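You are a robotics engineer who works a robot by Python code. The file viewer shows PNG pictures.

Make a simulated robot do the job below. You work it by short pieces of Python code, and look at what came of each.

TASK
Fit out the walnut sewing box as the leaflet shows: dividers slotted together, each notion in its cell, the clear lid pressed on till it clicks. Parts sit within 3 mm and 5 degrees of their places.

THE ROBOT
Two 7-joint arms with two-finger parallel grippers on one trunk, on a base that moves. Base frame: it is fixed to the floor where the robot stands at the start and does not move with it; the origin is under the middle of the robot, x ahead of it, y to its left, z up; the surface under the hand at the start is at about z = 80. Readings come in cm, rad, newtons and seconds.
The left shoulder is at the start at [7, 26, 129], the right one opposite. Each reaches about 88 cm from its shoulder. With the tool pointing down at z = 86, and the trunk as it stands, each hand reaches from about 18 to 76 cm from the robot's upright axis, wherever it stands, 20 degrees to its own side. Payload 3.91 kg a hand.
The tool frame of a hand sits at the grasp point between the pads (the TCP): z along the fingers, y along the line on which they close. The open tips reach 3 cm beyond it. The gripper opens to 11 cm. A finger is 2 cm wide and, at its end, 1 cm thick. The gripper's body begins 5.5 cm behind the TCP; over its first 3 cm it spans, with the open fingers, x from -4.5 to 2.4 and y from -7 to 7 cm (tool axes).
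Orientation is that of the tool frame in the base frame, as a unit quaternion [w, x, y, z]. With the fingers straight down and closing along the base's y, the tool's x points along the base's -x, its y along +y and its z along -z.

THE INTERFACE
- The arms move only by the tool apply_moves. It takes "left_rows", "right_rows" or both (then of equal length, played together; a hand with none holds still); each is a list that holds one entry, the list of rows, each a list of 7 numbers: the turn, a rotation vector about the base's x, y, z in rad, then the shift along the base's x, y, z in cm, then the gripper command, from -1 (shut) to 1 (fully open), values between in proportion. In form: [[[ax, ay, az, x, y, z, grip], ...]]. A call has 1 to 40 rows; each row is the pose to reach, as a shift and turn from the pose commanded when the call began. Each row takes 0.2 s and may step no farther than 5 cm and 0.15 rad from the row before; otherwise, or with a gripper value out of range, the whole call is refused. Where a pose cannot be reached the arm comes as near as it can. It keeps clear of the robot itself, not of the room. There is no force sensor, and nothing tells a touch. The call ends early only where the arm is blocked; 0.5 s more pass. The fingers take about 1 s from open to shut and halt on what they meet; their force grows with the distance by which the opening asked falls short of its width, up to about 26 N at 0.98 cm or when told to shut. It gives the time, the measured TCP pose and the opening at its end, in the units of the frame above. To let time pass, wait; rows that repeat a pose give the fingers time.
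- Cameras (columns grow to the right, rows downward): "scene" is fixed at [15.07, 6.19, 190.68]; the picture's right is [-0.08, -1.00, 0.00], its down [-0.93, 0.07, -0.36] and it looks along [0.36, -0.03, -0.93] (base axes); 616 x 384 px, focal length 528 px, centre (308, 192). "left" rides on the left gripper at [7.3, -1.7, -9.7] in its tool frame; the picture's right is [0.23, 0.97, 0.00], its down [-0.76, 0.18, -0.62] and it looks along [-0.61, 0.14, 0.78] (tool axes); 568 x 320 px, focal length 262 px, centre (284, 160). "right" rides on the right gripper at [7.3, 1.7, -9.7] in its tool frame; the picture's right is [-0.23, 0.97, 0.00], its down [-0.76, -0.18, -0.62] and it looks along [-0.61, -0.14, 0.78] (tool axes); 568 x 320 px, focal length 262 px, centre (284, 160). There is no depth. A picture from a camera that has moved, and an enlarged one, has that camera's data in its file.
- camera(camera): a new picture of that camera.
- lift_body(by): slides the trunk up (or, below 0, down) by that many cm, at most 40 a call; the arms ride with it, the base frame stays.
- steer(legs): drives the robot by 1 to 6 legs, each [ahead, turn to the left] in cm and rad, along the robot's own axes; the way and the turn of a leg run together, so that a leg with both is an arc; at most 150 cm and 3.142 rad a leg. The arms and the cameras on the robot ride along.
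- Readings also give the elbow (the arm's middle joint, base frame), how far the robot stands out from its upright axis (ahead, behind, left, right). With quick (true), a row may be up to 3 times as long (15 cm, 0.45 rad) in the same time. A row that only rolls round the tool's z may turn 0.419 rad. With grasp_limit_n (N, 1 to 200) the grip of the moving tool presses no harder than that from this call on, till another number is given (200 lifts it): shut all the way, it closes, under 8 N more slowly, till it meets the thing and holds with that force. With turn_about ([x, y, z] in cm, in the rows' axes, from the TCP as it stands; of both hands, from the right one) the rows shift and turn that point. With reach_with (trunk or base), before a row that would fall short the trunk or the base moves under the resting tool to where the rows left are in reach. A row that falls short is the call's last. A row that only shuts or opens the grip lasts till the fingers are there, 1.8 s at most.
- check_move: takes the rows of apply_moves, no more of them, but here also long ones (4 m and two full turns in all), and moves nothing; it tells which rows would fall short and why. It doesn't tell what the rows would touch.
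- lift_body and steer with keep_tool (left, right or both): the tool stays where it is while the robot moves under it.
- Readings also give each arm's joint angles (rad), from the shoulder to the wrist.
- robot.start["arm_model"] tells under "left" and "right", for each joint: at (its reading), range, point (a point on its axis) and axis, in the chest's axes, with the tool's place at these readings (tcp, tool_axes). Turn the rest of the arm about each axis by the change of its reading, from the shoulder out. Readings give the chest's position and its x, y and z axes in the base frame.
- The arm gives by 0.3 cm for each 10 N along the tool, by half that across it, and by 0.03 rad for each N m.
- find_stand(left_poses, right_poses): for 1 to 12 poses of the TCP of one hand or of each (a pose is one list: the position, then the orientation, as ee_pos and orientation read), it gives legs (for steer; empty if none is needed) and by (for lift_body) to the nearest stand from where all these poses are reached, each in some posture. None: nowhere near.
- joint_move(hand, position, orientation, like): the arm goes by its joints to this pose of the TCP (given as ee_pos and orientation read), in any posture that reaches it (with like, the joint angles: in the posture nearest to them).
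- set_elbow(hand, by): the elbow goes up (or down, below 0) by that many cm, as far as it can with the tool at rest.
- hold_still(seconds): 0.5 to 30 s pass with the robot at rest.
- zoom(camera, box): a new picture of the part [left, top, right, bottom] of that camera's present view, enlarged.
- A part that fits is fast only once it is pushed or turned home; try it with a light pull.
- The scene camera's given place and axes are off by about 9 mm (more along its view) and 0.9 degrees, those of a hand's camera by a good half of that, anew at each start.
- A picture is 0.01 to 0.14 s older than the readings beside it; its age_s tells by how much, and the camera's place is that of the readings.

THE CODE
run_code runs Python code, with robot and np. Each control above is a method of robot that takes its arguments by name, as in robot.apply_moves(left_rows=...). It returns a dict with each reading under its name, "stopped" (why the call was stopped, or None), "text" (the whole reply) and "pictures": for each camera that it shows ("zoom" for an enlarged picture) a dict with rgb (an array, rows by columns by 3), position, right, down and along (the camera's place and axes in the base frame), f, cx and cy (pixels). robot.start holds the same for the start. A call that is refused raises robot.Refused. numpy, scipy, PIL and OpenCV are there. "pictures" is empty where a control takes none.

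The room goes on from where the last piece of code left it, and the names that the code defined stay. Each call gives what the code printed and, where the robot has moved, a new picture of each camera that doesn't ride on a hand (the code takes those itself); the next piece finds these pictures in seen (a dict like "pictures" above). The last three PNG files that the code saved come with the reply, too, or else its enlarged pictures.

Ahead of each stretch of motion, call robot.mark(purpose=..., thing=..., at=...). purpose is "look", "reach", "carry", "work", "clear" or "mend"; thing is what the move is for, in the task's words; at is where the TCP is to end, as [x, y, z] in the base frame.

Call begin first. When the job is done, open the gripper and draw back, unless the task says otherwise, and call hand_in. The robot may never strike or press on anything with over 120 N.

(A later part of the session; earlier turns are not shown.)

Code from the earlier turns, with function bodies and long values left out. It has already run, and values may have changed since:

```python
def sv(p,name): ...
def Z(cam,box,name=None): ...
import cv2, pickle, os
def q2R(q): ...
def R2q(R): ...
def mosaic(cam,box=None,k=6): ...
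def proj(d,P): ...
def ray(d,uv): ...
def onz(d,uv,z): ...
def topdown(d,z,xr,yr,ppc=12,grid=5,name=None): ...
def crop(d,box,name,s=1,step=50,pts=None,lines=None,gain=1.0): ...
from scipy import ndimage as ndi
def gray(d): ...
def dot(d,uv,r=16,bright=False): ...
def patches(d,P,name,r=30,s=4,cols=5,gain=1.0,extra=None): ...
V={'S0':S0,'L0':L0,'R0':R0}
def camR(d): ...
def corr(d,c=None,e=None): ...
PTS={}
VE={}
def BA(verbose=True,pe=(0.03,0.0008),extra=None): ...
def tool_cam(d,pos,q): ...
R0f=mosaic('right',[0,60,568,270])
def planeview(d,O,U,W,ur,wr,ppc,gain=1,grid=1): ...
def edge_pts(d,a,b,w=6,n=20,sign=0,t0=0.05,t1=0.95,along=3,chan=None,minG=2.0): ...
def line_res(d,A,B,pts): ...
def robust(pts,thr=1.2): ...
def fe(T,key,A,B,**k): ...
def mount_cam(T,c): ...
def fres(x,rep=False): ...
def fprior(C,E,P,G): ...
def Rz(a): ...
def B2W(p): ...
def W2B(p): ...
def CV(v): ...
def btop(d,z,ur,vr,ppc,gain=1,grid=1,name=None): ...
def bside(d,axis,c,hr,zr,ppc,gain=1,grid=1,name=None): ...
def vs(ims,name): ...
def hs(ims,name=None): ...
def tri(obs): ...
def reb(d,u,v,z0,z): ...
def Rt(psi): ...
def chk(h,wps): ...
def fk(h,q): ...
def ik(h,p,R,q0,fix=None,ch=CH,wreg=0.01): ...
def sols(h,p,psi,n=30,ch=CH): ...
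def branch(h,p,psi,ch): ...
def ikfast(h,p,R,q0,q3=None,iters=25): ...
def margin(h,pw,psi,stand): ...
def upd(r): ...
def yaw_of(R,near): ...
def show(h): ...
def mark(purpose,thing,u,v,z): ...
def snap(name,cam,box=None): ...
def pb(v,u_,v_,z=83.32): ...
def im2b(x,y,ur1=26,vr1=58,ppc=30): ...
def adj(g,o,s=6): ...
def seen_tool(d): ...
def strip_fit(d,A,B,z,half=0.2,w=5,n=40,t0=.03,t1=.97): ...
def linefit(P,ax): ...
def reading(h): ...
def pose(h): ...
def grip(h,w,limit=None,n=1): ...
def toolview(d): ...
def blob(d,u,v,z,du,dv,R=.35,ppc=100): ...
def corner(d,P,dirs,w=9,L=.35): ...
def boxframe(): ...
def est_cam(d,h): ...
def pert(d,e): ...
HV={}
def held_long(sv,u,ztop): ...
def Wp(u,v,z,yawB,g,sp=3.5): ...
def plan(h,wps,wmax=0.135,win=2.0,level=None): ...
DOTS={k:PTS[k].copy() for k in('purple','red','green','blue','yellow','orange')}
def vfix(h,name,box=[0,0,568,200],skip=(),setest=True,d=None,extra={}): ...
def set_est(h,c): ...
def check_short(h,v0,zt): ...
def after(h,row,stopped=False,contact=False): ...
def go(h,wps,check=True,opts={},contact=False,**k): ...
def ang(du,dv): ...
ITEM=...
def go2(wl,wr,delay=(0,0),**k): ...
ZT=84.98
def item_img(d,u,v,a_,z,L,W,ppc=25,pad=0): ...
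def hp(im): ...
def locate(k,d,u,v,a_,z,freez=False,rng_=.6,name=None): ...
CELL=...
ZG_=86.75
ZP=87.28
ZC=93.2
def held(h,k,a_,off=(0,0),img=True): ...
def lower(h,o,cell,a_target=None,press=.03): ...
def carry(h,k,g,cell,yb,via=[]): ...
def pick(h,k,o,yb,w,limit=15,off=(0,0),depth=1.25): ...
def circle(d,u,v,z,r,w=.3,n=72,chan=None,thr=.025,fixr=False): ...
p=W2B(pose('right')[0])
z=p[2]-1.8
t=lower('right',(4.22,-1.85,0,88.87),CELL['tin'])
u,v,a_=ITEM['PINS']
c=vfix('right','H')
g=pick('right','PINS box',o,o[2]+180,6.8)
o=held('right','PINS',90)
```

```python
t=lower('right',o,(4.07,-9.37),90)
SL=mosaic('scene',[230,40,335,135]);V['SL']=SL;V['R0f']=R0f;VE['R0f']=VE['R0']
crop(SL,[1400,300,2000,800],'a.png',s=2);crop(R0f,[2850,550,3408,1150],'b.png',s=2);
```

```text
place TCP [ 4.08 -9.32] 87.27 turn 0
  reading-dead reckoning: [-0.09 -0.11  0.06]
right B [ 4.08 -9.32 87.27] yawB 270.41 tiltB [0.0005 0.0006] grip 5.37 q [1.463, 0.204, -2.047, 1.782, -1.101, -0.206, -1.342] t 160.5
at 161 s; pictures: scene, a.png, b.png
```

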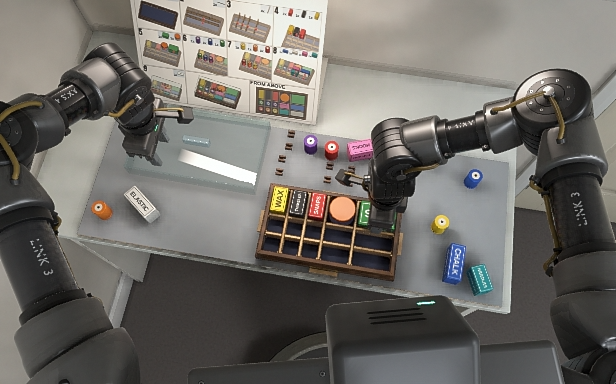

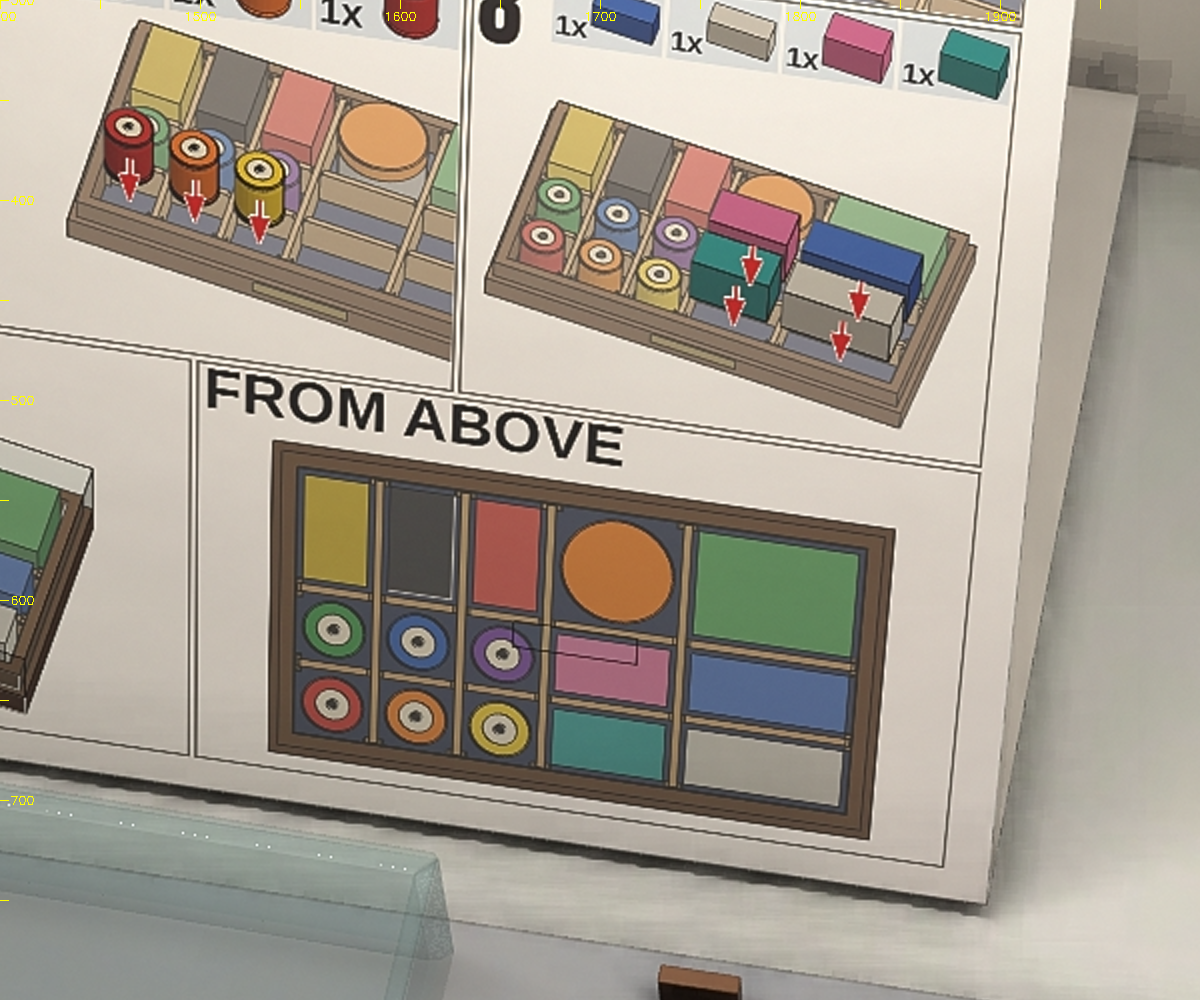

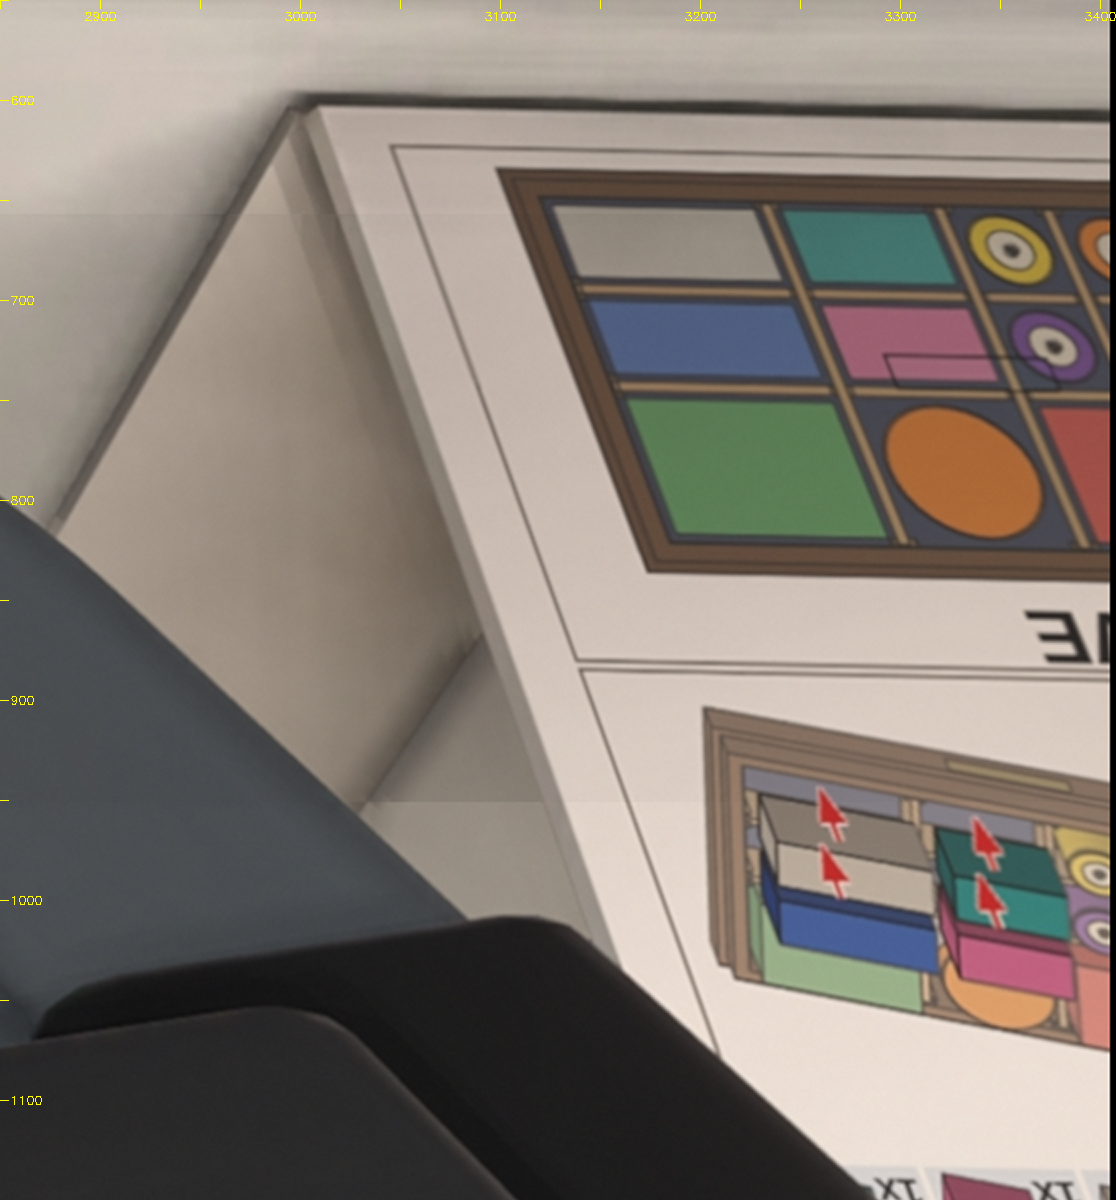

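```python
for a1,b1 in(((943,866),(391,146)),((979,473),(577,660)),((894,529),(649,571))):
    p,e=tri([(CV('SL'),np.array(a1)/2+[1400,300]),(CV('R0f'),np.array(b1)/2+[2850,550])]);print(np.round(W2B(p),2),e)
```

```text
[25.84  8.43 81.04] [array([-0. ,  0.1]), array([-0. ,  0.2])]
[30.16  8.46 88.51] [array([-0. ,  0.1]), array([-0. ,  0.1])]
[29.43  9.96 87.27] [array([-0.1,  0.3]), array([-0.1,  0.4])]
at 161 s; pictures: none, as the robot has not moved
```

```python
def finddot(c,u,v,z,R=.9):
    im=btop(c,z,(u-R,u+R),(v-R,v+R),50,grid=0);n=im.shape[0]
    g=ndi.gaussian_filter(im.astype(float).mean(2),5)-ndi.gaussian_filter(im.astype(float).mean(2),16);m=12
    i,j=np.unravel_index(np.argmin(g[m:-m,m:-m]),(n-2*m,n-2*m))
    x,y=dot({'rgb':np.pad(im,((40,40),(40,40),(0,0)),mode='edge')},(j+m+40,i+m+40),26)
    o=(u+R-(y-40)/50,v+R-(x-40)/50,0,z);print('  dot at u %.2f v %.2f'%o[:2]);return o
mark('clear','PINS box',t[0],t[1],92)
grip('right',6.4)
u,v,_=W2B(PTS['green']);mark('reach','green spool',u,v,ZG_)
go('right',[Wp(t[0],t[1],92,t[3],6.4,1.8),Wp(u,v,92,180,4.4,3.8),Wp(u,v,89.4,180,4.4,1.3)])
S6=snap('S6','scene',[240,160,420,290]);locate('PINS',CV('S6'),4.1,-9.4,90,85.52)
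c=vfix('right','H');o=finddot(c,u,v,ZT);btop(c,ZT,(8,26),(-28,-8),45,name='b.png');
print(robot.check_move(right_rows=[plan('right',[Wp(o[0],o[1],ZC,180,0,2),Wp(-1.2,11.7,ZC,180,0,3.5),Wp(-1.2,11.7,ZP,180,0,2)])])['text'])
```

```text
right opening 6.38
  reading-dead reckoning: [ 0.07 -0.16 -0.07]
right B [ 19.99 -17.7   89.36] yawB 180.31 tiltB [-0.0025 -0.0013] grip 4.49 q [1.438, 0.405, -1.88, 1.326, -1.194, -0.031, -0.387] t 165.4
  PINS at u 4.13 v -9.41 angle 90.2 z 85.52 (score 0.99)
  vfix H ['red', 'blue'] of 2 rms 0.3 shift [ 0.105 -0.034 -0.031] [-0.0005 -0.0001 -0.0007]
  dot at u 19.95 v -17.58
every row is in reach
at 165 s; pictures: scene, b.png
```

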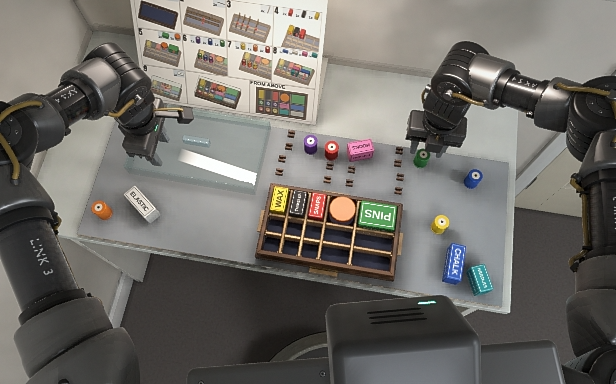

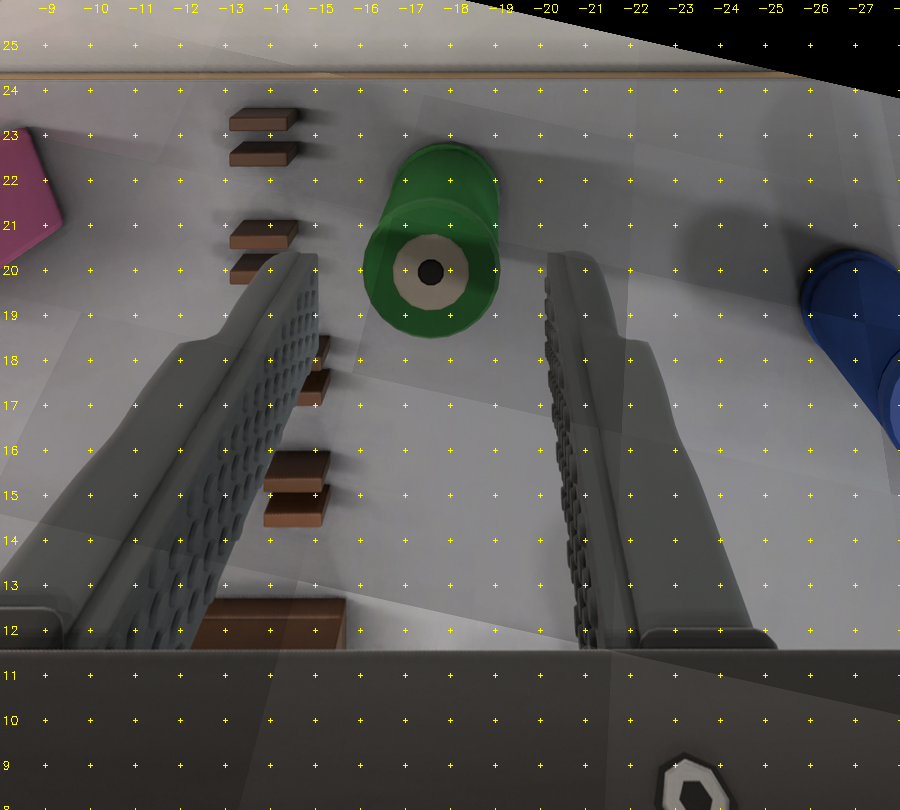

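```python
set_est('right',c);DOTS.pop('green')
g=pick('right','green spool',o,180,4.4,limit=12)
carry('right','green spool',g,CELL['green'],180)
def held_spool(h):
    c=vfix(h,'H');p=W2B(pose(h)[0]);z=p[2]-1.8
    o=finddot(c,p[0],p[1],z);circle(c,o[0],o[1],z,1.5,w=.15)
    hs([btop(c,z,(o[0]-6,o[0]+6),(o[1]-6,o[1]+6),50,gain=1.3),btop(c,z-4.2,(o[0]-6,o[0]+6),(o[1]-6,o[1]+6),50,gain=1.3)],'a.png');return o
o=held_spool('right')
```

```text
reading-dead reckoning: [-0.14  0.12  0.04]
right B [ 19.94 -17.56  86.73] yawB 180.22 tiltB [-0.0015 -0.0003] grip 4.49 q [1.393, 0.384, -1.894, 1.274, -1.154, -0.047, -0.415] t 166.6
right opening 2.96
  reading-dead reckoning: [-0.13  0.13 -0.02]
right B [-1.28 11.77 90.64] yawB 180.17 tiltB [-0.0012 -0.0006] grip 2.96 q [1.45, -0.347, -1.93, 1.216, -1.234, 0.002, 0.264] t 171.9
  vfix H ['rf1-1', 'rf1+1', 'rf2-1', 'rf2+1', 'rf3-1', 'rf3+1'] of 10 rms 0.5 shift [-0.009  0.006 -0.057] [-0.0003 -0.0001 -0.0007]
right B [-1.29 11.78 90.58] yawB 180.13 tiltB [-0.0015 -0.0007] grip 2.96 q [1.45, -0.347, -1.93, 1.216, -1.234, 0.002, 0.264] t 171.9
  dot at u -1.41 v 10.59
  circle u -1.31 v 10.55 r 1.519 (10 pts)
at 172 s; pictures: scene, a.png
```

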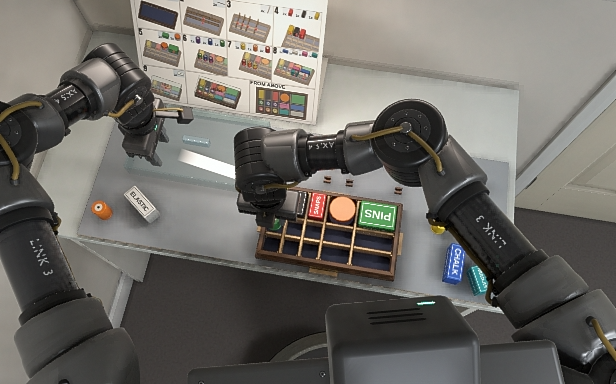

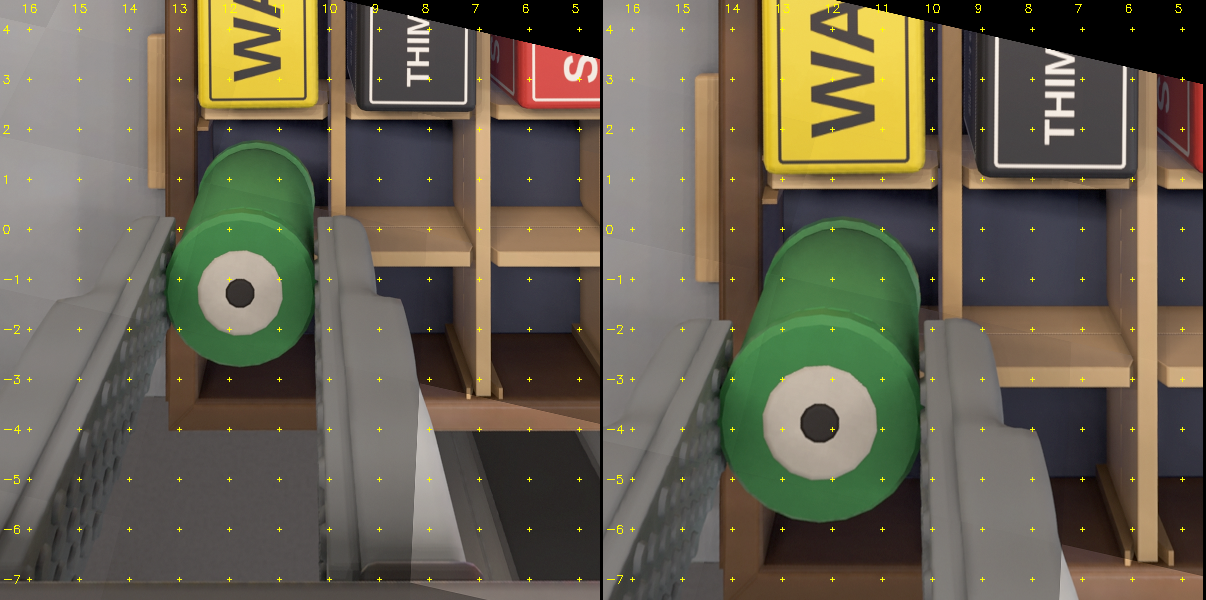

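```python
def finddot(c,u,v,z,R=1.4):
    im=btop(c,z,(u-R,u+R),(v-R,v+R),50,grid=0);g=im.astype(np.float32).min(2);n=im.shape[0]
    yy,xx=np.mgrid[-35:36,-35:36];rr=np.hypot(xx,yy);K=(rr>18)*(rr<35)/((rr>18)*(rr<35)).sum()-(rr<12)/(rr<12).sum()
    s=cv2.filter2D(g,-1,K.astype(np.float32));m=35;i,j=np.unravel_index(np.argmax(s[m:-m,m:-m]),(n-2*m,n-2*m))
    x,y=dot({'rgb':im},(j+m+.5,i+m+.5),26)
    o=(u+R-y/50,v+R-x/50,0,z);print('  dot at u %.2f v %.2f'%o[:2]);return o
p=W2B(pose('right')[0]);o=finddot(HV['H'],p[0],p[1],p[2]-1.8)
assert abs(o[0]+1.27)<.06 and abs(o[1]-11.79)<.06
t=lower('right',o,CELL['green'])
mark('clear','green spool',t[0],t[1],92)
grip('right',4.0)
u,v,_=W2B(PTS['blue']);mark('reach','blue spool',u,v,ZG_)
go('right',[Wp(t[0],t[1],92,t[3],4.0,1.8),Wp(u,v,92,219,4.4,3.8),Wp(u,v,89.6,219,4.4,1.3)])
S6=snap('S6','scene',[240,160,420,290]);finddot(CV('S6'),-1.2,11.65,85.52)
u,v,_=W2B(PTS['purple']);mark('reach','purple spool',u,v,ZG_)
go('left',[Wp(u,v,93,135,4.4,3.5),Wp(u,v,89.4,135,4.4,1.3)])
DOTS.pop('purple');c=vfix('left','H');o=finddot(c,u,v,ZT);btop(c,ZT,(8,26),(-2,18),45,name='b.png');
```

```text
dot at u -1.28 v 11.79
  place TCP [-1.21 11.69] 87.29 turn 0
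  reading-dead reckoning: [-0.09 -0.04  0.1 ]
right B [-1.21 11.69 87.29] yawB 180.22 tiltB [ 0.0026 -0.0021] grip 2.96 q [1.388, -0.358, -1.979, 1.154, -1.19, -0.021, 0.22] t 173.7
right opening 3.99
  reading-dead reckoning: [-0.1   0.01  0.08]
right B [ 16.81 -29.23  89.64] yawB 218.99 tiltB [-0.0025 -0.0017] grip 4.41 q [1.581, 0.663, -2.161, 1.644, -0.991, -0.035, -1.031] t 178.8
  dot at u -1.09 v 11.63
  reading-dead reckoning: [-0.05  0.07 -0.01]
left B [19.05  7.57 89.39] yawB 134.80 tiltB [-0.004   0.0071] grip 4.4 q [1.408, -0.293, -2.213, 0.463, -1.131, 0.449, -1.702] t 182.0
  vfix H ['rb2-1', 'rb2+1', 'rb3-1', 'rb3+1', 'red'] of 5 rms 0.6 shift [ 0.015 -0.07   0.068] [-0.0005  0.0002  0.0009]
left B [19.06  7.5  89.46] yawB 134.85 tiltB [-0.0045  0.0072] grip 4.4 q [1.408, -0.293, -2.213, 0.463, -1.131, 0.449, -1.702] t 182.0
  dot at u 19.09 v 7.51
at 182 s; pictures: scene, b.png
```

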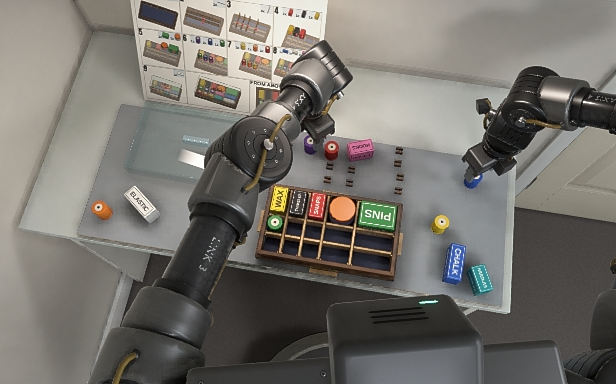

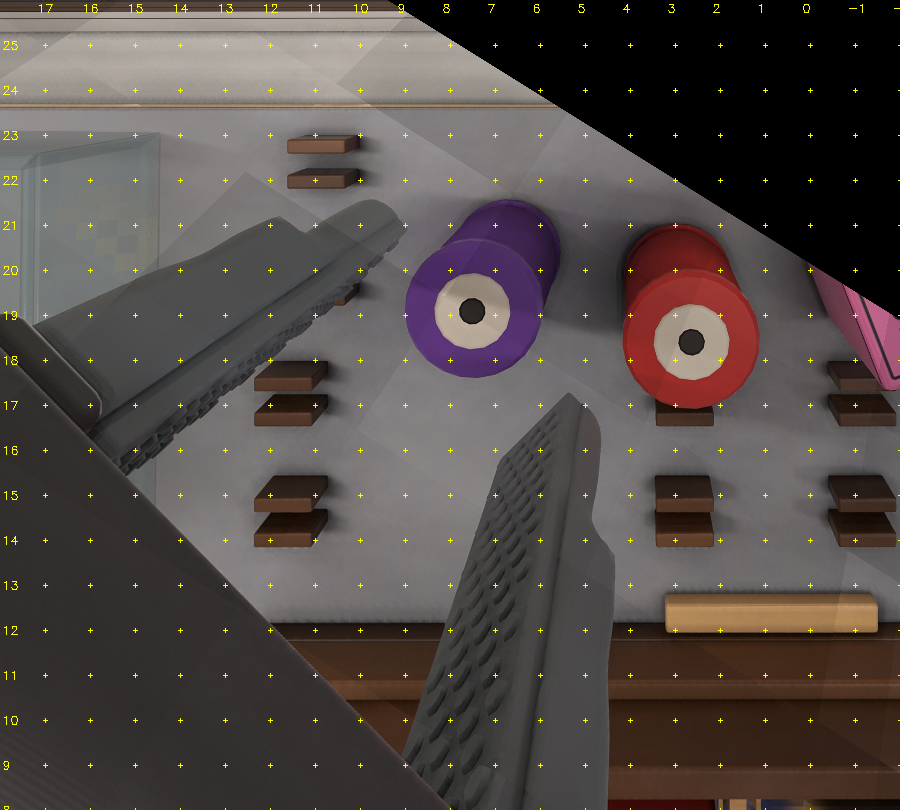

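```python
g=pick('left','purple spool',o,135,4.4,limit=12)
carry('left','purple spool',g,CELL['purple'],180)
o=held_spool('left')
```

```text
reading-dead reckoning: [-0.06  0.09  0.01]
left B [19.08  7.51 86.73] yawB 134.81 tiltB [-0.0039  0.0048] grip 4.4 q [1.367, -0.326, -2.347, 0.408, -1.045, 0.543, -1.648] t 183.5
left opening 2.99
  reading-dead reckoning: [-0.03  0.08  0.06]
left B [-1.22  3.45 90.69] yawB 179.90 tiltB [-0.003  -0.0018] grip 2.99 q [1.468, 0.056, -1.937, 1.775, -1.223, -0.178, -0.117] t 188.0
  vfix H ['rf0-1', 'rf0+1', 'rf2-1', 'rf2+1', 'rf3-1', 'rl0-1', 'rr0-1', 'rl1-1', 'rr1-1', 'rr1+1'] of 12 rms 0.5 shift [ 0.01   0.051 -0.016] [ 0.0003 -0.0001 -0.0004]
left B [-1.21  3.5  90.67] yawB 179.88 tiltB [-0.0028 -0.0018] grip 2.99 q [1.468, 0.056, -1.937, 1.775, -1.223, -0.178, -0.117] t 188.0
  dot at u -1.16 v 3.48
  circle u -1.10 v 3.49 r 1.530 (53 pts)
at 188 s; pictures: scene, a.png
```

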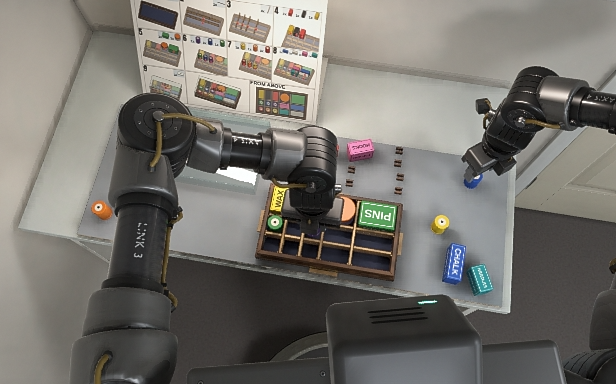

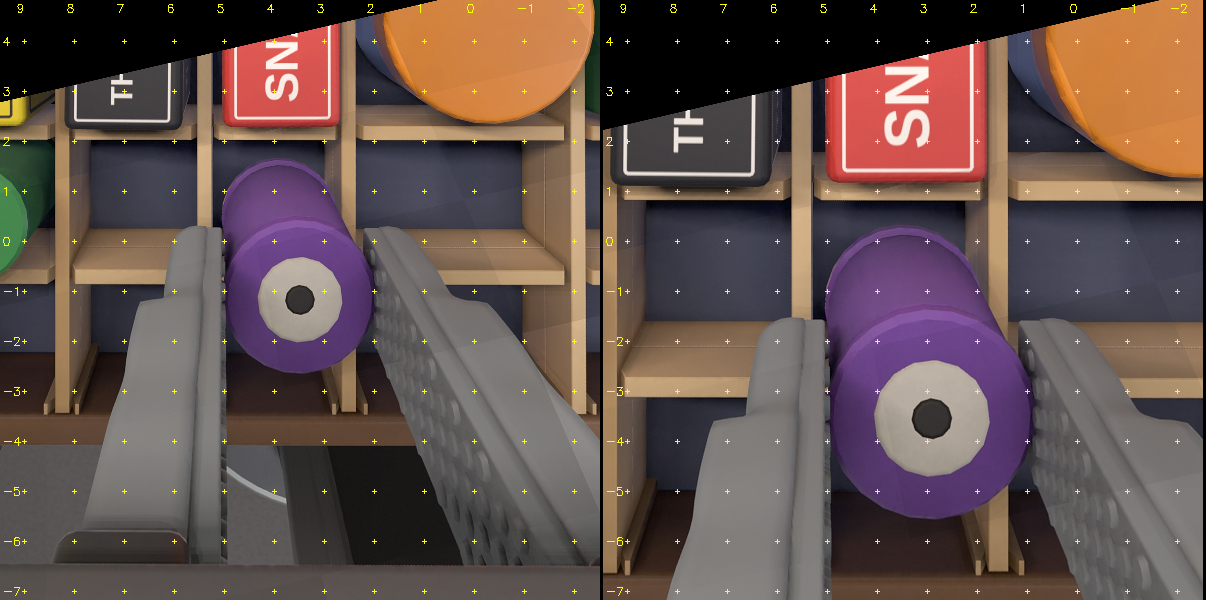

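```python
t=lower('left',(-1.18,3.48,0,o[3]),CELL['purple'])
mark('clear','purple spool',t[0],t[1],92)
grip('left',4.0)
u,v,_=W2B(PTS['orange']);mark('reach','orange spool',u,v,ZG_)
go('left',[Wp(t[0],t[1],92.3,t[3],4.0,1.8),Wp(u,v,92.3,135,4.4,4),Wp(u,v,89.8,135,4.4,1.3)])
S6=snap('S6','scene',[240,160,420,290]);finddot(CV('S6'),-1.2,3.45,85.52);btop(CV('S6'),85.52,(-9,9),(-1,15),60,gain=1.3,name='a.png')
u,v,_=W2B(PTS['blue']);DOTS.pop('blue');c=vfix('right','H');set_est('right',c);o=finddot(c,u,v,ZT);btop(c,ZT,(8,26),(-38,-20),45,name='b.png');
def fingers(cu,cv,yb,w):
    a_=np.radians(yb+90);e=np.array([np.cos(a_),np.sin(a_)]);n=np.array([-e[1],e[0]]);out=[]
    for s in(-1,1):
        out.append(np.array([[cu,cv]+s*e*r+n*l for r in np.linspace(w/2,w/2+1,6) for l in np.linspace(-1,1,11)]))
    return out
def clear(F,things):
    res={}
    for k,th in things.items():
        m=9
        for P in F:
            if len(th)==3: dd=np.linalg.norm(P-th[:2],axis=1)-th[2]
            else:
                q=np.abs(P-th[:2])-np.array(th[2:]);dd=np.linalg.norm(np.maximum(q,0),axis=1)+np.minimum(q.max(1),0)
            m=min(m,dd.min())
        res[k]=round(float(m),2)
    return res
NB={'THIMBLES':(4.03,7.58,2.7,1.5),'WAX':(4.1,11.69,2.7,1.5),'SNAPS':(4.07,3.46,2.7,1.5),'green':(-1.12,11.63,1.5),'purple':(-1.17,3.4,1.5)}
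for yb in(217,219,221,139,141,143):
    print(yb,[clear(fingers(-1.24,7.53,yb,w),NB) for w in(3.0,3.4)])
```

```text
place TCP [-1.23  3.42] 87.29 turn 0
  reading-dead reckoning: [-0.01 -0.03  0.04]
left B [-1.23  3.42 87.29] yawB 179.85 tiltB [-0.0021 -0.0015] grip 2.99 q [1.403, 0.044, -1.972, 1.705, -1.183, -0.222, -0.173] t 189.6
left opening 3.98
  reading-dead reckoning: [-0.02  0.04 -0.09]
left B [-4.1  49.62 89.75] yawB 135.23 tiltB [0.0008 0.0053] grip 4.37 q [1.6, 0.93, -2.183, 1.456, -0.99, 0.082, -2.059] t 194.8
Traceback (most recent call last):
  File "code73", line 7, in <module>
    S6=snap('S6','scene',[240,160,420,290]);finddot(CV('S6'),-1.2,3.45,85.52);btop(CV('S6'),85.52,(-9,9),(-1,15),60,gain=1.3,name='a.png')
                                            ~~~~~~~^^^^^^^^^^^^^^^^^^^^^^^^^^
  File "code71", line 6, in finddot
    x,y=dot({'rgb':im},(j+m+.5,i+m+.5),26)
        ~~~^^^^^^^^^^^^^^^^^^^^^^^^^^^^^^^
  File "code8", line 14, in dot
    lo=p[circ].min(); hi=np.percentile(p[circ],80)
ValueError: zero-size array to reduction operation minimum which has no identity
at 195 s; pictures: scene, 2050_zoom.png, 2051_zoom.png, 2052_zoom.png
```

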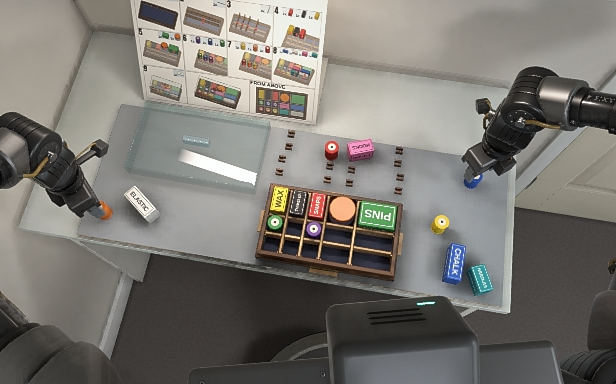

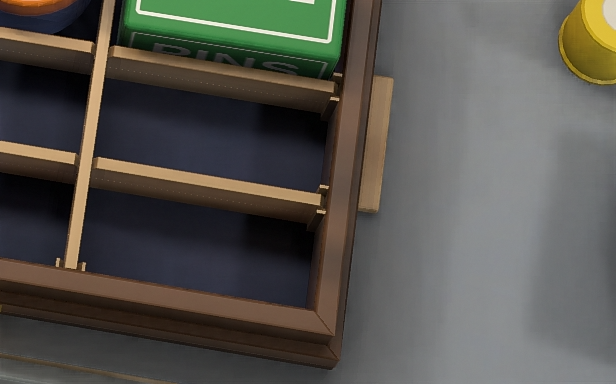

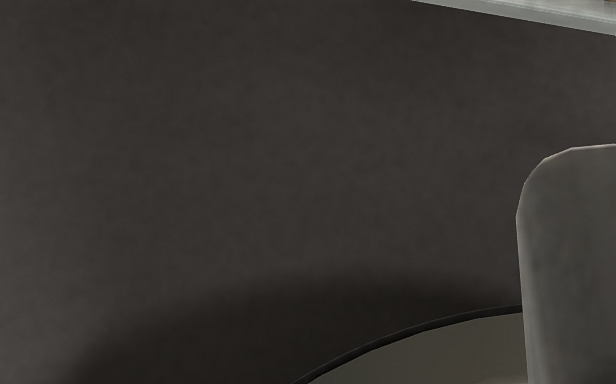

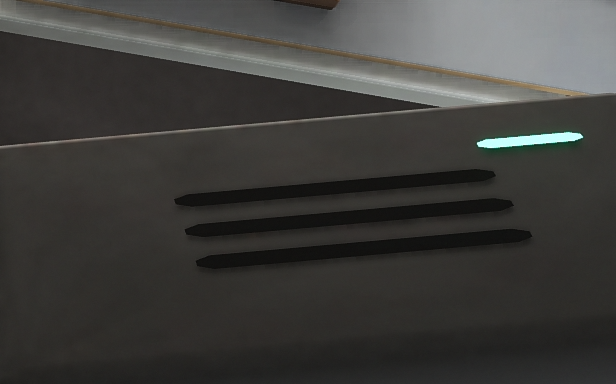

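```python
def finddot(c,u,v,z,R=1.5):
    im=btop(c,z,(u-R,u+R),(v-R,v+R),50,grid=0);g=im.astype(np.float32).min(2);n=im.shape[0]
    yy,xx=np.mgrid[-50:51,-50:51];rr=np.hypot(xx,yy)
    gx=cv2.Sobel(cv2.GaussianBlur(g,(0,0),1.5),cv2.CV_32F,1,0);gy=cv2.Sobel(cv2.GaussianBlur(g,(0,0),1.5),cv2.CV_32F,0,1)
    mg=np.hypot(gx,gy)+8;gx/=mg;gy/=mg
    W=np.exp(-(rr-14.3)**2/4)/14.3-np.exp(-(rr-41.5)**2/4)/41.5
    s=cv2.filter2D(gx,-1,(W*xx/(rr+1e-6)).astype(np.float32))+cv2.filter2D(gy,-1,(W*yy/(rr+1e-6)).astype(np.float32))
    m=45;i,j=np.unravel_index(np.argmax(s[m:-m,m:-m]),(n-2*m,n-2*m));i+=m;j+=m
    w=np.maximum(s[i-4:i+5,j-4:j+5]-.8*s[i,j],0);di,dj=ndi.center_of_mass(w)
    o=(u+R-(i-4+di+.5)/50,v+R-(j-4+dj+.5)/50,0,z);print('  dot at u %.2f v %.2f (score %.0f)'%(*o[:2],s[i,j]));return o
finddot(CV('S6'),-1.2,3.45,85.52);finddot(CV('S6'),-1.2,11.65,85.52);btop(CV('S6'),85.52,(-9,9),(-1,15),60,gain=1.3,name='a.png')
u,v,_=W2B(PTS['blue']);DOTS.pop('blue');c=vfix('right','H');set_est('right',c);o=finddot(c,u,v,ZT);btop(c,ZT,(8,26),(-38,-20),45,name='b.png');
def fingers(cu,cv,yb,w):
    a_=np.radians(yb+90);e=np.array([np.cos(a_),np.sin(a_)]);n=np.array([-e[1],e[0]]);out=[]
    for s in(-1,1):
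        out.append(np.array([np.array([cu,cv])+s*e*r+n*l for r in np.linspace(w/2,w/2+1,6) for l in np.linspace(-1,1,21)]))
    return out
def clear(F,things):
    res={}
    for k,th in things.items():
        m=9
        for P in F:
            if len(th)==3: dd=np.linalg.norm(P-th[:2],axis=1)-th[2]
            else:
                q=np.abs(P-th[:2])-np.array(th[2:]);dd=np.linalg.norm(np.maximum(q,0),axis=1)+np.minimum(q.max(1),0)
            m=min(m,dd.min())
        res[k]=round(float(m),2)
    return res
NB={'THIMBLES':(4.03,7.58,2.7,1.5),'WAX':(4.1,11.69,2.7,1.5),'SNAPS':(4.07,3.46,2.7,1.5),'green':(-1.12,11.63,1.5),'purple':(-1.17,3.4,1.5)}
for yb in(217,219,221,139,141,143):
    print(yb,[clear(fingers(-1.24,7.53,yb,w),NB) for w in(3.0,3.4)])
```

```text
dot at u -1.15 v 3.34 (score 41)
  dot at u -1.09 v 11.63 (score 41)
  vfix H ['rr0-1', 'rr0+1'] of 2 rms 0.4 shift [ 0.035 -0.037 -0.038] [-0.0001 -0.0001 -0.    ]
  dot at u 16.80 v -29.22 (score 42)
217 [{'THIMBLES': 0.27, 'WAX': 2.88, 'SNAPS': 1.12, 'green': 0.21, 'purple': 0.16}, {'THIMBLES': 0.18, 'WAX': 2.95, 'SNAPS': 0.92, 'green': 0.14, 'purple': 0.07}]
219 [{'THIMBLES': 0.22, 'WAX': 2.94, 'SNAPS': 1.14, 'green': 0.28, 'purple': 0.22}, {'THIMBLES': 0.1, 'WAX': 3.02, 'SNAPS': 0.94, 'green': 0.22, 'purple': 0.14}]
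221 [{'THIMBLES': 0.18, 'WAX': 3.0, 'SNAPS': 1.15, 'green': 0.35, 'purple': 0.28}, {'THIMBLES': 0.04, 'WAX': 3.09, 'SNAPS': 0.95, 'green': 0.31, 'purple': 0.22}]
139 [{'THIMBLES': 0.18, 'WAX': 1.24, 'SNAPS': 2.95, 'green': 0.24, 'purple': 0.35}, {'THIMBLES': 0.04, 'WAX': 1.04, 'SNAPS': 3.04, 'green': 0.17, 'purple': 0.3}]
141 [{'THIMBLES': 0.22, 'WAX': 1.23, 'SNAPS': 2.88, 'green': 0.17, 'purple': 0.28}, {'THIMBLES': 0.09, 'WAX': 1.03, 'SNAPS': 2.97, 'green': 0.09, 'purple': 0.22}]
143 [{'THIMBLES': 0.27, 'WAX': 1.21, 'SNAPS': 2.82, 'green': 0.11, 'purple': 0.22}, {'THIMBLES': 0.15, 'WAX': 1.01, 'SNAPS': 2.9, 'green': 0.02, 'purple': 0.14}]
at 195 s; pictures: a.png, b.png
```

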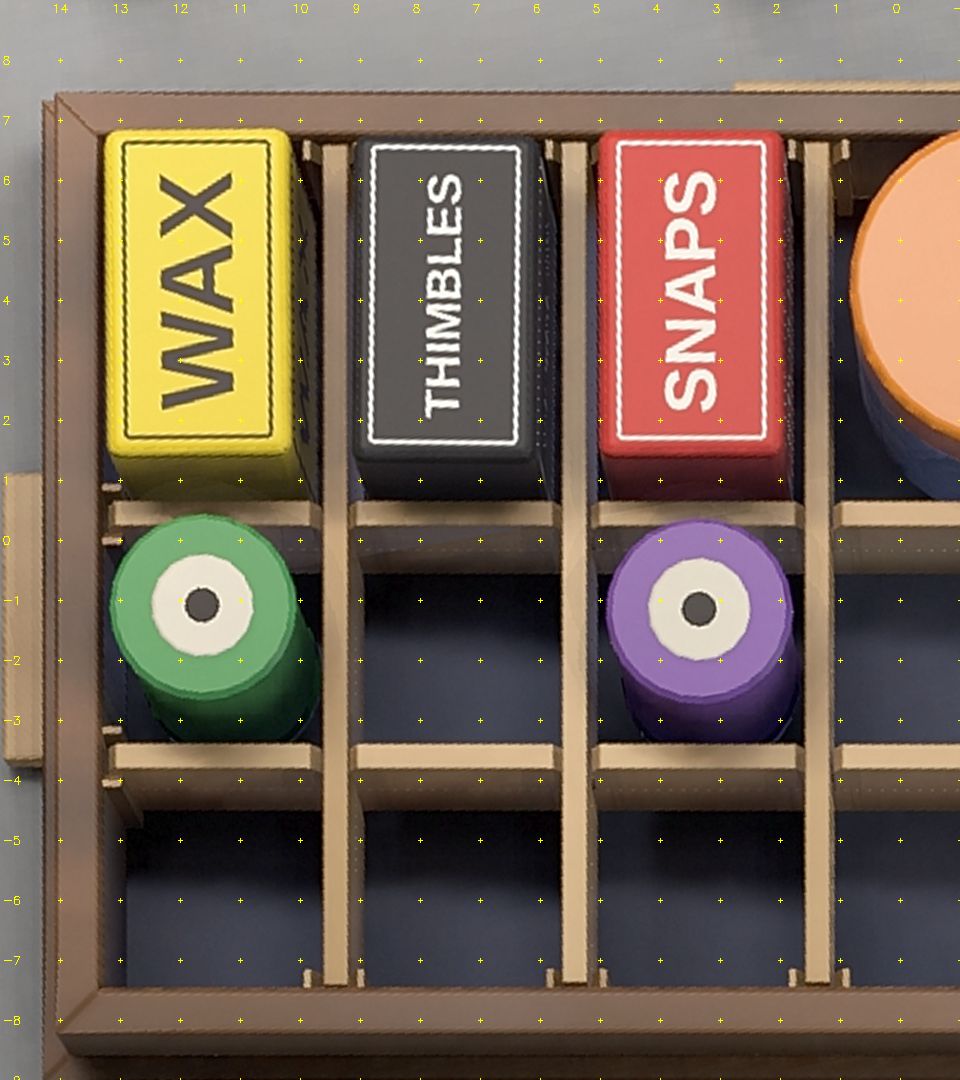

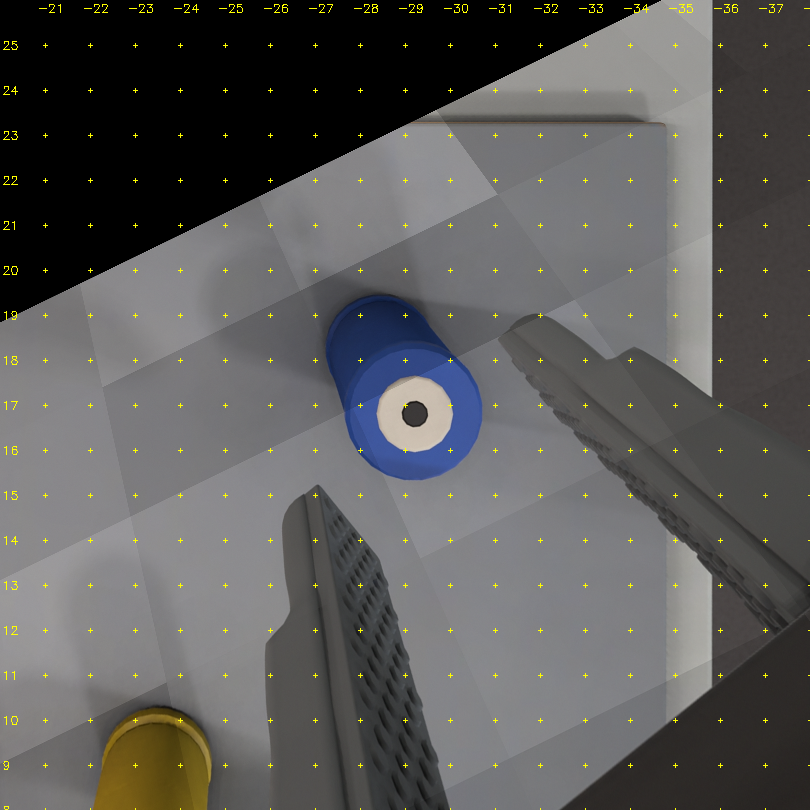

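```python
g=pick('right','blue spool',o,218,4.4,limit=12,depth=1.15)
carry('right','blue spool',g,(-1.25,7.53),218)
def held_spool(h,dz=1.8):
    c=vfix(h,'H');p=W2B(pose(h)[0]);z=p[2]-dz
    o=finddot(c,p[0],p[1],z)
    hs([btop(c,z,(o[0]-6,o[0]+6),(o[1]-6,o[1]+6),50,gain=1.3),btop(c,z-4.2,(o[0]-6,o[0]+6),(o[1]-6,o[1]+6),50,gain=1.3)],'a.png');return o
o=held_spool('right',1.87)
c=HV['H'];finddot(c,-1.2,11.65,85.52);finddot(c,-1.2,3.4,85.52);locate('THIMBLES',c,4.03,7.58,0,85.52)
```

```text
reading-dead reckoning: [-0.07  0.01  0.07]
right B [ 16.79 -29.22  86.84] yawB 218.07 tiltB [0.0059 0.0035] grip 4.41 q [1.52, 0.658, -2.136, 1.599, -0.974, -0.051, -1.051] t 196.3
right opening 3.01
  reading-dead reckoning: [-0.09  0.15  0.05]
right B [-1.31  7.62 90.68] yawB 218.08 tiltB [-0.0018 -0.0006] grip 3.0 q [1.485, -0.236, -1.941, 1.438, -1.216, -0.037, -0.302] t 202.0
  vfix H ['rf0+1', 'rf1-1', 'rf1+1', 'rb2-1', 'rb2+1', 'rf2+1', 'rb3-1', 'rb3+1', 'rl0-1', 'rr0-1', 'rl1-1', 'rl1+1'] of 15 rms 0.3 shift [ 0.048 -0.043 -0.001] [-0.001  -0.0005 -0.0023]
right B [-1.26  7.57 90.68] yawB 217.95 tiltB [-0.0028 -0.0011] grip 3.0 q [1.485, -0.236, -1.941, 1.438, -1.216, -0.037, -0.302] t 202.0
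  dot at u -1.30 v 7.04 (score -10)
  dot at u -1.16 v 11.63 (score 42)
  dot at u -1.05 v 3.28 (score 12)
  THIMBLES at u 4.01 v 7.58 angle -0.4 z 85.52 (score 0.81)
at 202 s; pictures: scene, a.png
```

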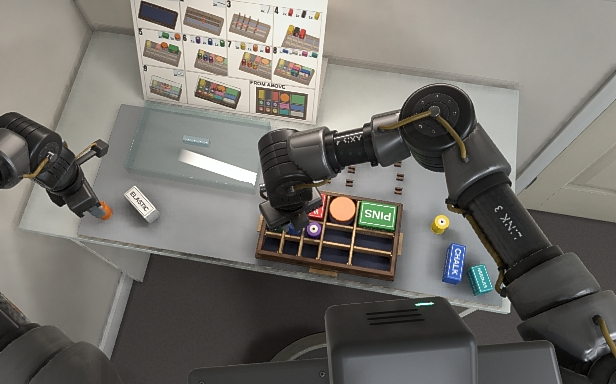

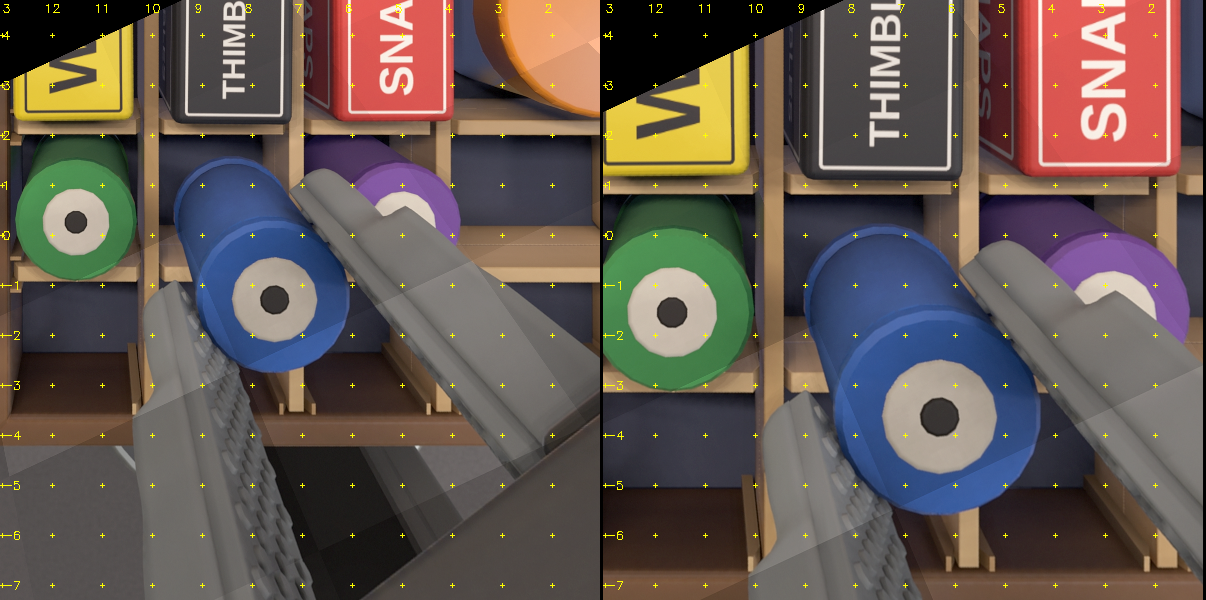

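```python
def finddot(c,u,v,z,R=1.5):
    im=btop(c,z,(u-R-1e-4,u+R),(v-R-1e-4,v+R),50,grid=0);g=im.astype(np.float32).min(2)
    yy,xx=np.mgrid[-50:51,-50:51];rr=np.hypot(xx,yy)
    gx=cv2.Sobel(cv2.GaussianBlur(g,(0,0),1.5),cv2.CV_32F,1,0);gy=cv2.Sobel(cv2.GaussianBlur(g,(0,0),1.5),cv2.CV_32F,0,1)
    mg=np.hypot(gx,gy)+8;gx/=mg;gy/=mg
    W=np.exp(-(rr-14.3)**2/4)/14.3-np.exp(-(rr-41.5)**2/4)/41.5
    s=cv2.filter2D(gx,-1,(W*xx/(rr+1e-6)).astype(np.float32))+cv2.filter2D(gy,-1,(W*yy/(rr+1e-6)).astype(np.float32))
    m=45;s2=s[m:-m,m:-m];i,j=np.unravel_index(np.argmax(s2),s2.shape);i+=m;j+=m
    w=np.maximum(s[i-4:i+5,j-4:j+5]-.8*s[i,j],0);di,dj=ndi.center_of_mass(w)
    o=(u+R-(i-4+di+.5)/50,v+R-(j-4+dj+.5)/50,0,z);print('  dot at u %.2f v %.2f (score %.0f)'%(*o[:2],s[i,j]));return o
p=W2B(pose('right')[0]);o=finddot(HV['H'],p[0],p[1],p[2]-1.87)
assert abs(o[0]+1.30)<.05 and abs(o[1]-7.56)<.05
t=lower('right',o,(-1.29,7.52))
c=vfix('right','H',setest=False);btop(c,85.52,(-7,5),(1,14),70,gain=1.3,name='a.png');finddot(c,-1.25,7.55,85.52);finddot(c,-1.2,11.65,85.52)
```

```text
dot at u -1.30 v 7.55 (score 41)
  place TCP [-1.25  7.55] 87.36 turn 0
  reading-dead reckoning: [-0.01 -0.04  0.18]
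right B [-1.25  7.55 87.36] yawB 218.12 tiltB [-0.0015 -0.0007] grip 3.0 q [1.424, -0.248, -1.986, 1.374, -1.175, -0.066, -0.347] t 203.6
  vfix H ['rf0+1', 'rf1+1', 'rb2-1', 'rb2+1', 'rl0-1', 'rl1-1', 'rl1+1'] of 8 rms 0.7 shift [0.002 0.003 0.1  ] [-0.0004 -0.0003 -0.003 ]
  dot at u -1.33 v 7.50 (score 41)
  dot at u -1.16 v 11.62 (score 42)
at 204 s; pictures: scene, a.png
```

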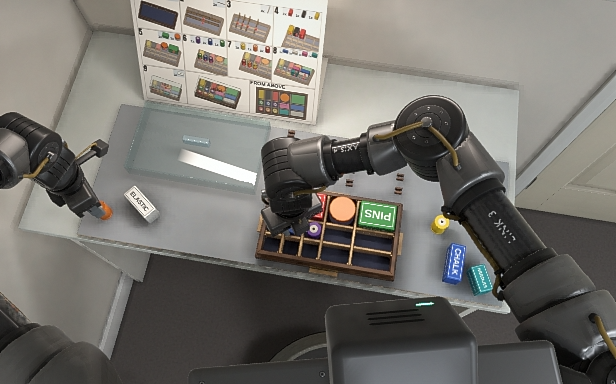

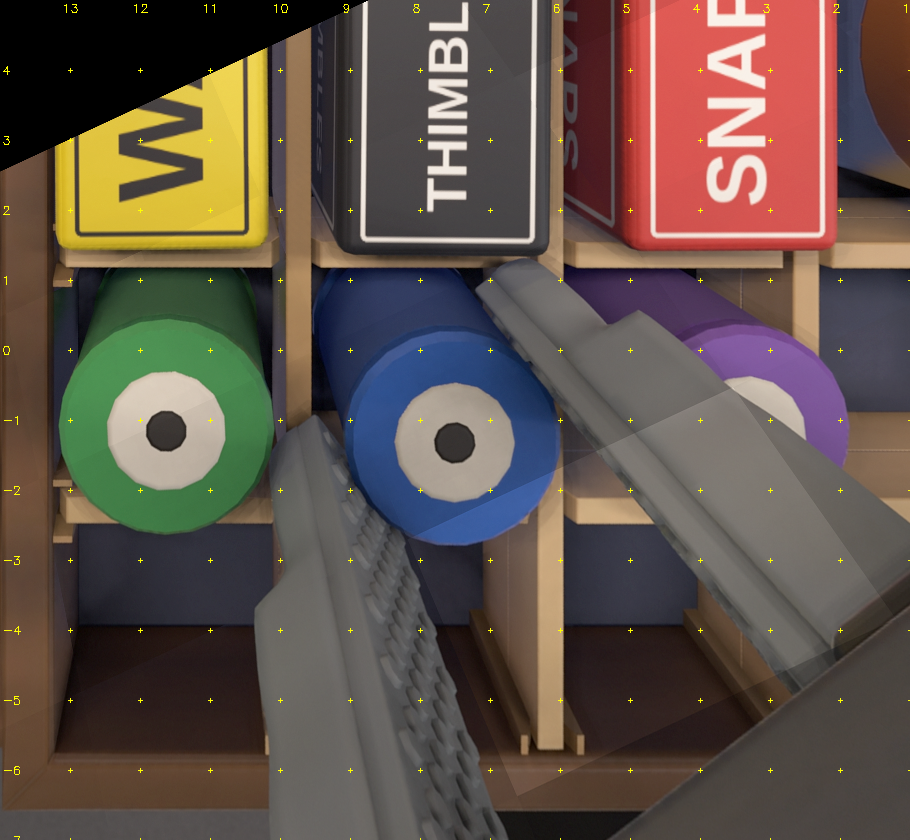

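```python
mark('clear','blue spool',t[0],t[1],92)
grip('right',3.42)
u,v,_=W2B(PTS['yellow']);mark('reach','yellow spool',u,v,ZG_)
go('right',[Wp(t[0],t[1],t[2]+1.8,t[3],3.42,.6),Wp(t[0],t[1],92,t[3],3.42,1.8),Wp(u,v,92,180,4.4,3.8),Wp(u,v,89.4,180,4.4,1.3)])
S6=snap('S6','scene',[240,160,420,290]);[finddot(CV('S6'),-1.2,vv,85.52) for vv in(11.65,7.55,3.45)];locate('THIMBLES',CV('S6'),4.03,7.58,0,85.52)
DOTS.pop('yellow');c=vfix('right','H');set_est('right',c);o=finddot(c,u,v,ZT);btop(c,ZT,(-4,12),(-32,-12),45,name='b.png');
```

```text
right opening 3.4
  reading-dead reckoning: [0.   0.04 0.11]
right B [  5.11 -22.91  89.46] yawB 179.85 tiltB [-0.0038  0.0027] grip 4.42 q [1.496, 0.586, -2.042, 2.028, -1.134, -0.271, 0.079] t 208.7
  dot at u -1.09 v 11.63 (score 41)
  dot at u -1.22 v 7.49 (score 40)
  dot at u -1.15 v 3.34 (score 41)
  THIMBLES at u 4.07 v 7.59 angle -0.4 z 85.52 (score 0.99)
  vfix H ['rb3-1', 'rb3+1', 'rr0-1', 'rr0+1'] of 4 rms 0.6 shift [ 0.068 -0.164 -0.084] [-0.0008  0.0002 -0.0006]
right B [  5.18 -23.07  89.38] yawB 179.82 tiltB [-0.0046  0.0029] grip 4.42 q [1.496, 0.586, -2.042, 2.028, -1.134, -0.271, 0.079] t 208.7
  dot at u 5.07 v -22.94 (score 41)
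at 209 s; pictures: scene, b.png
```

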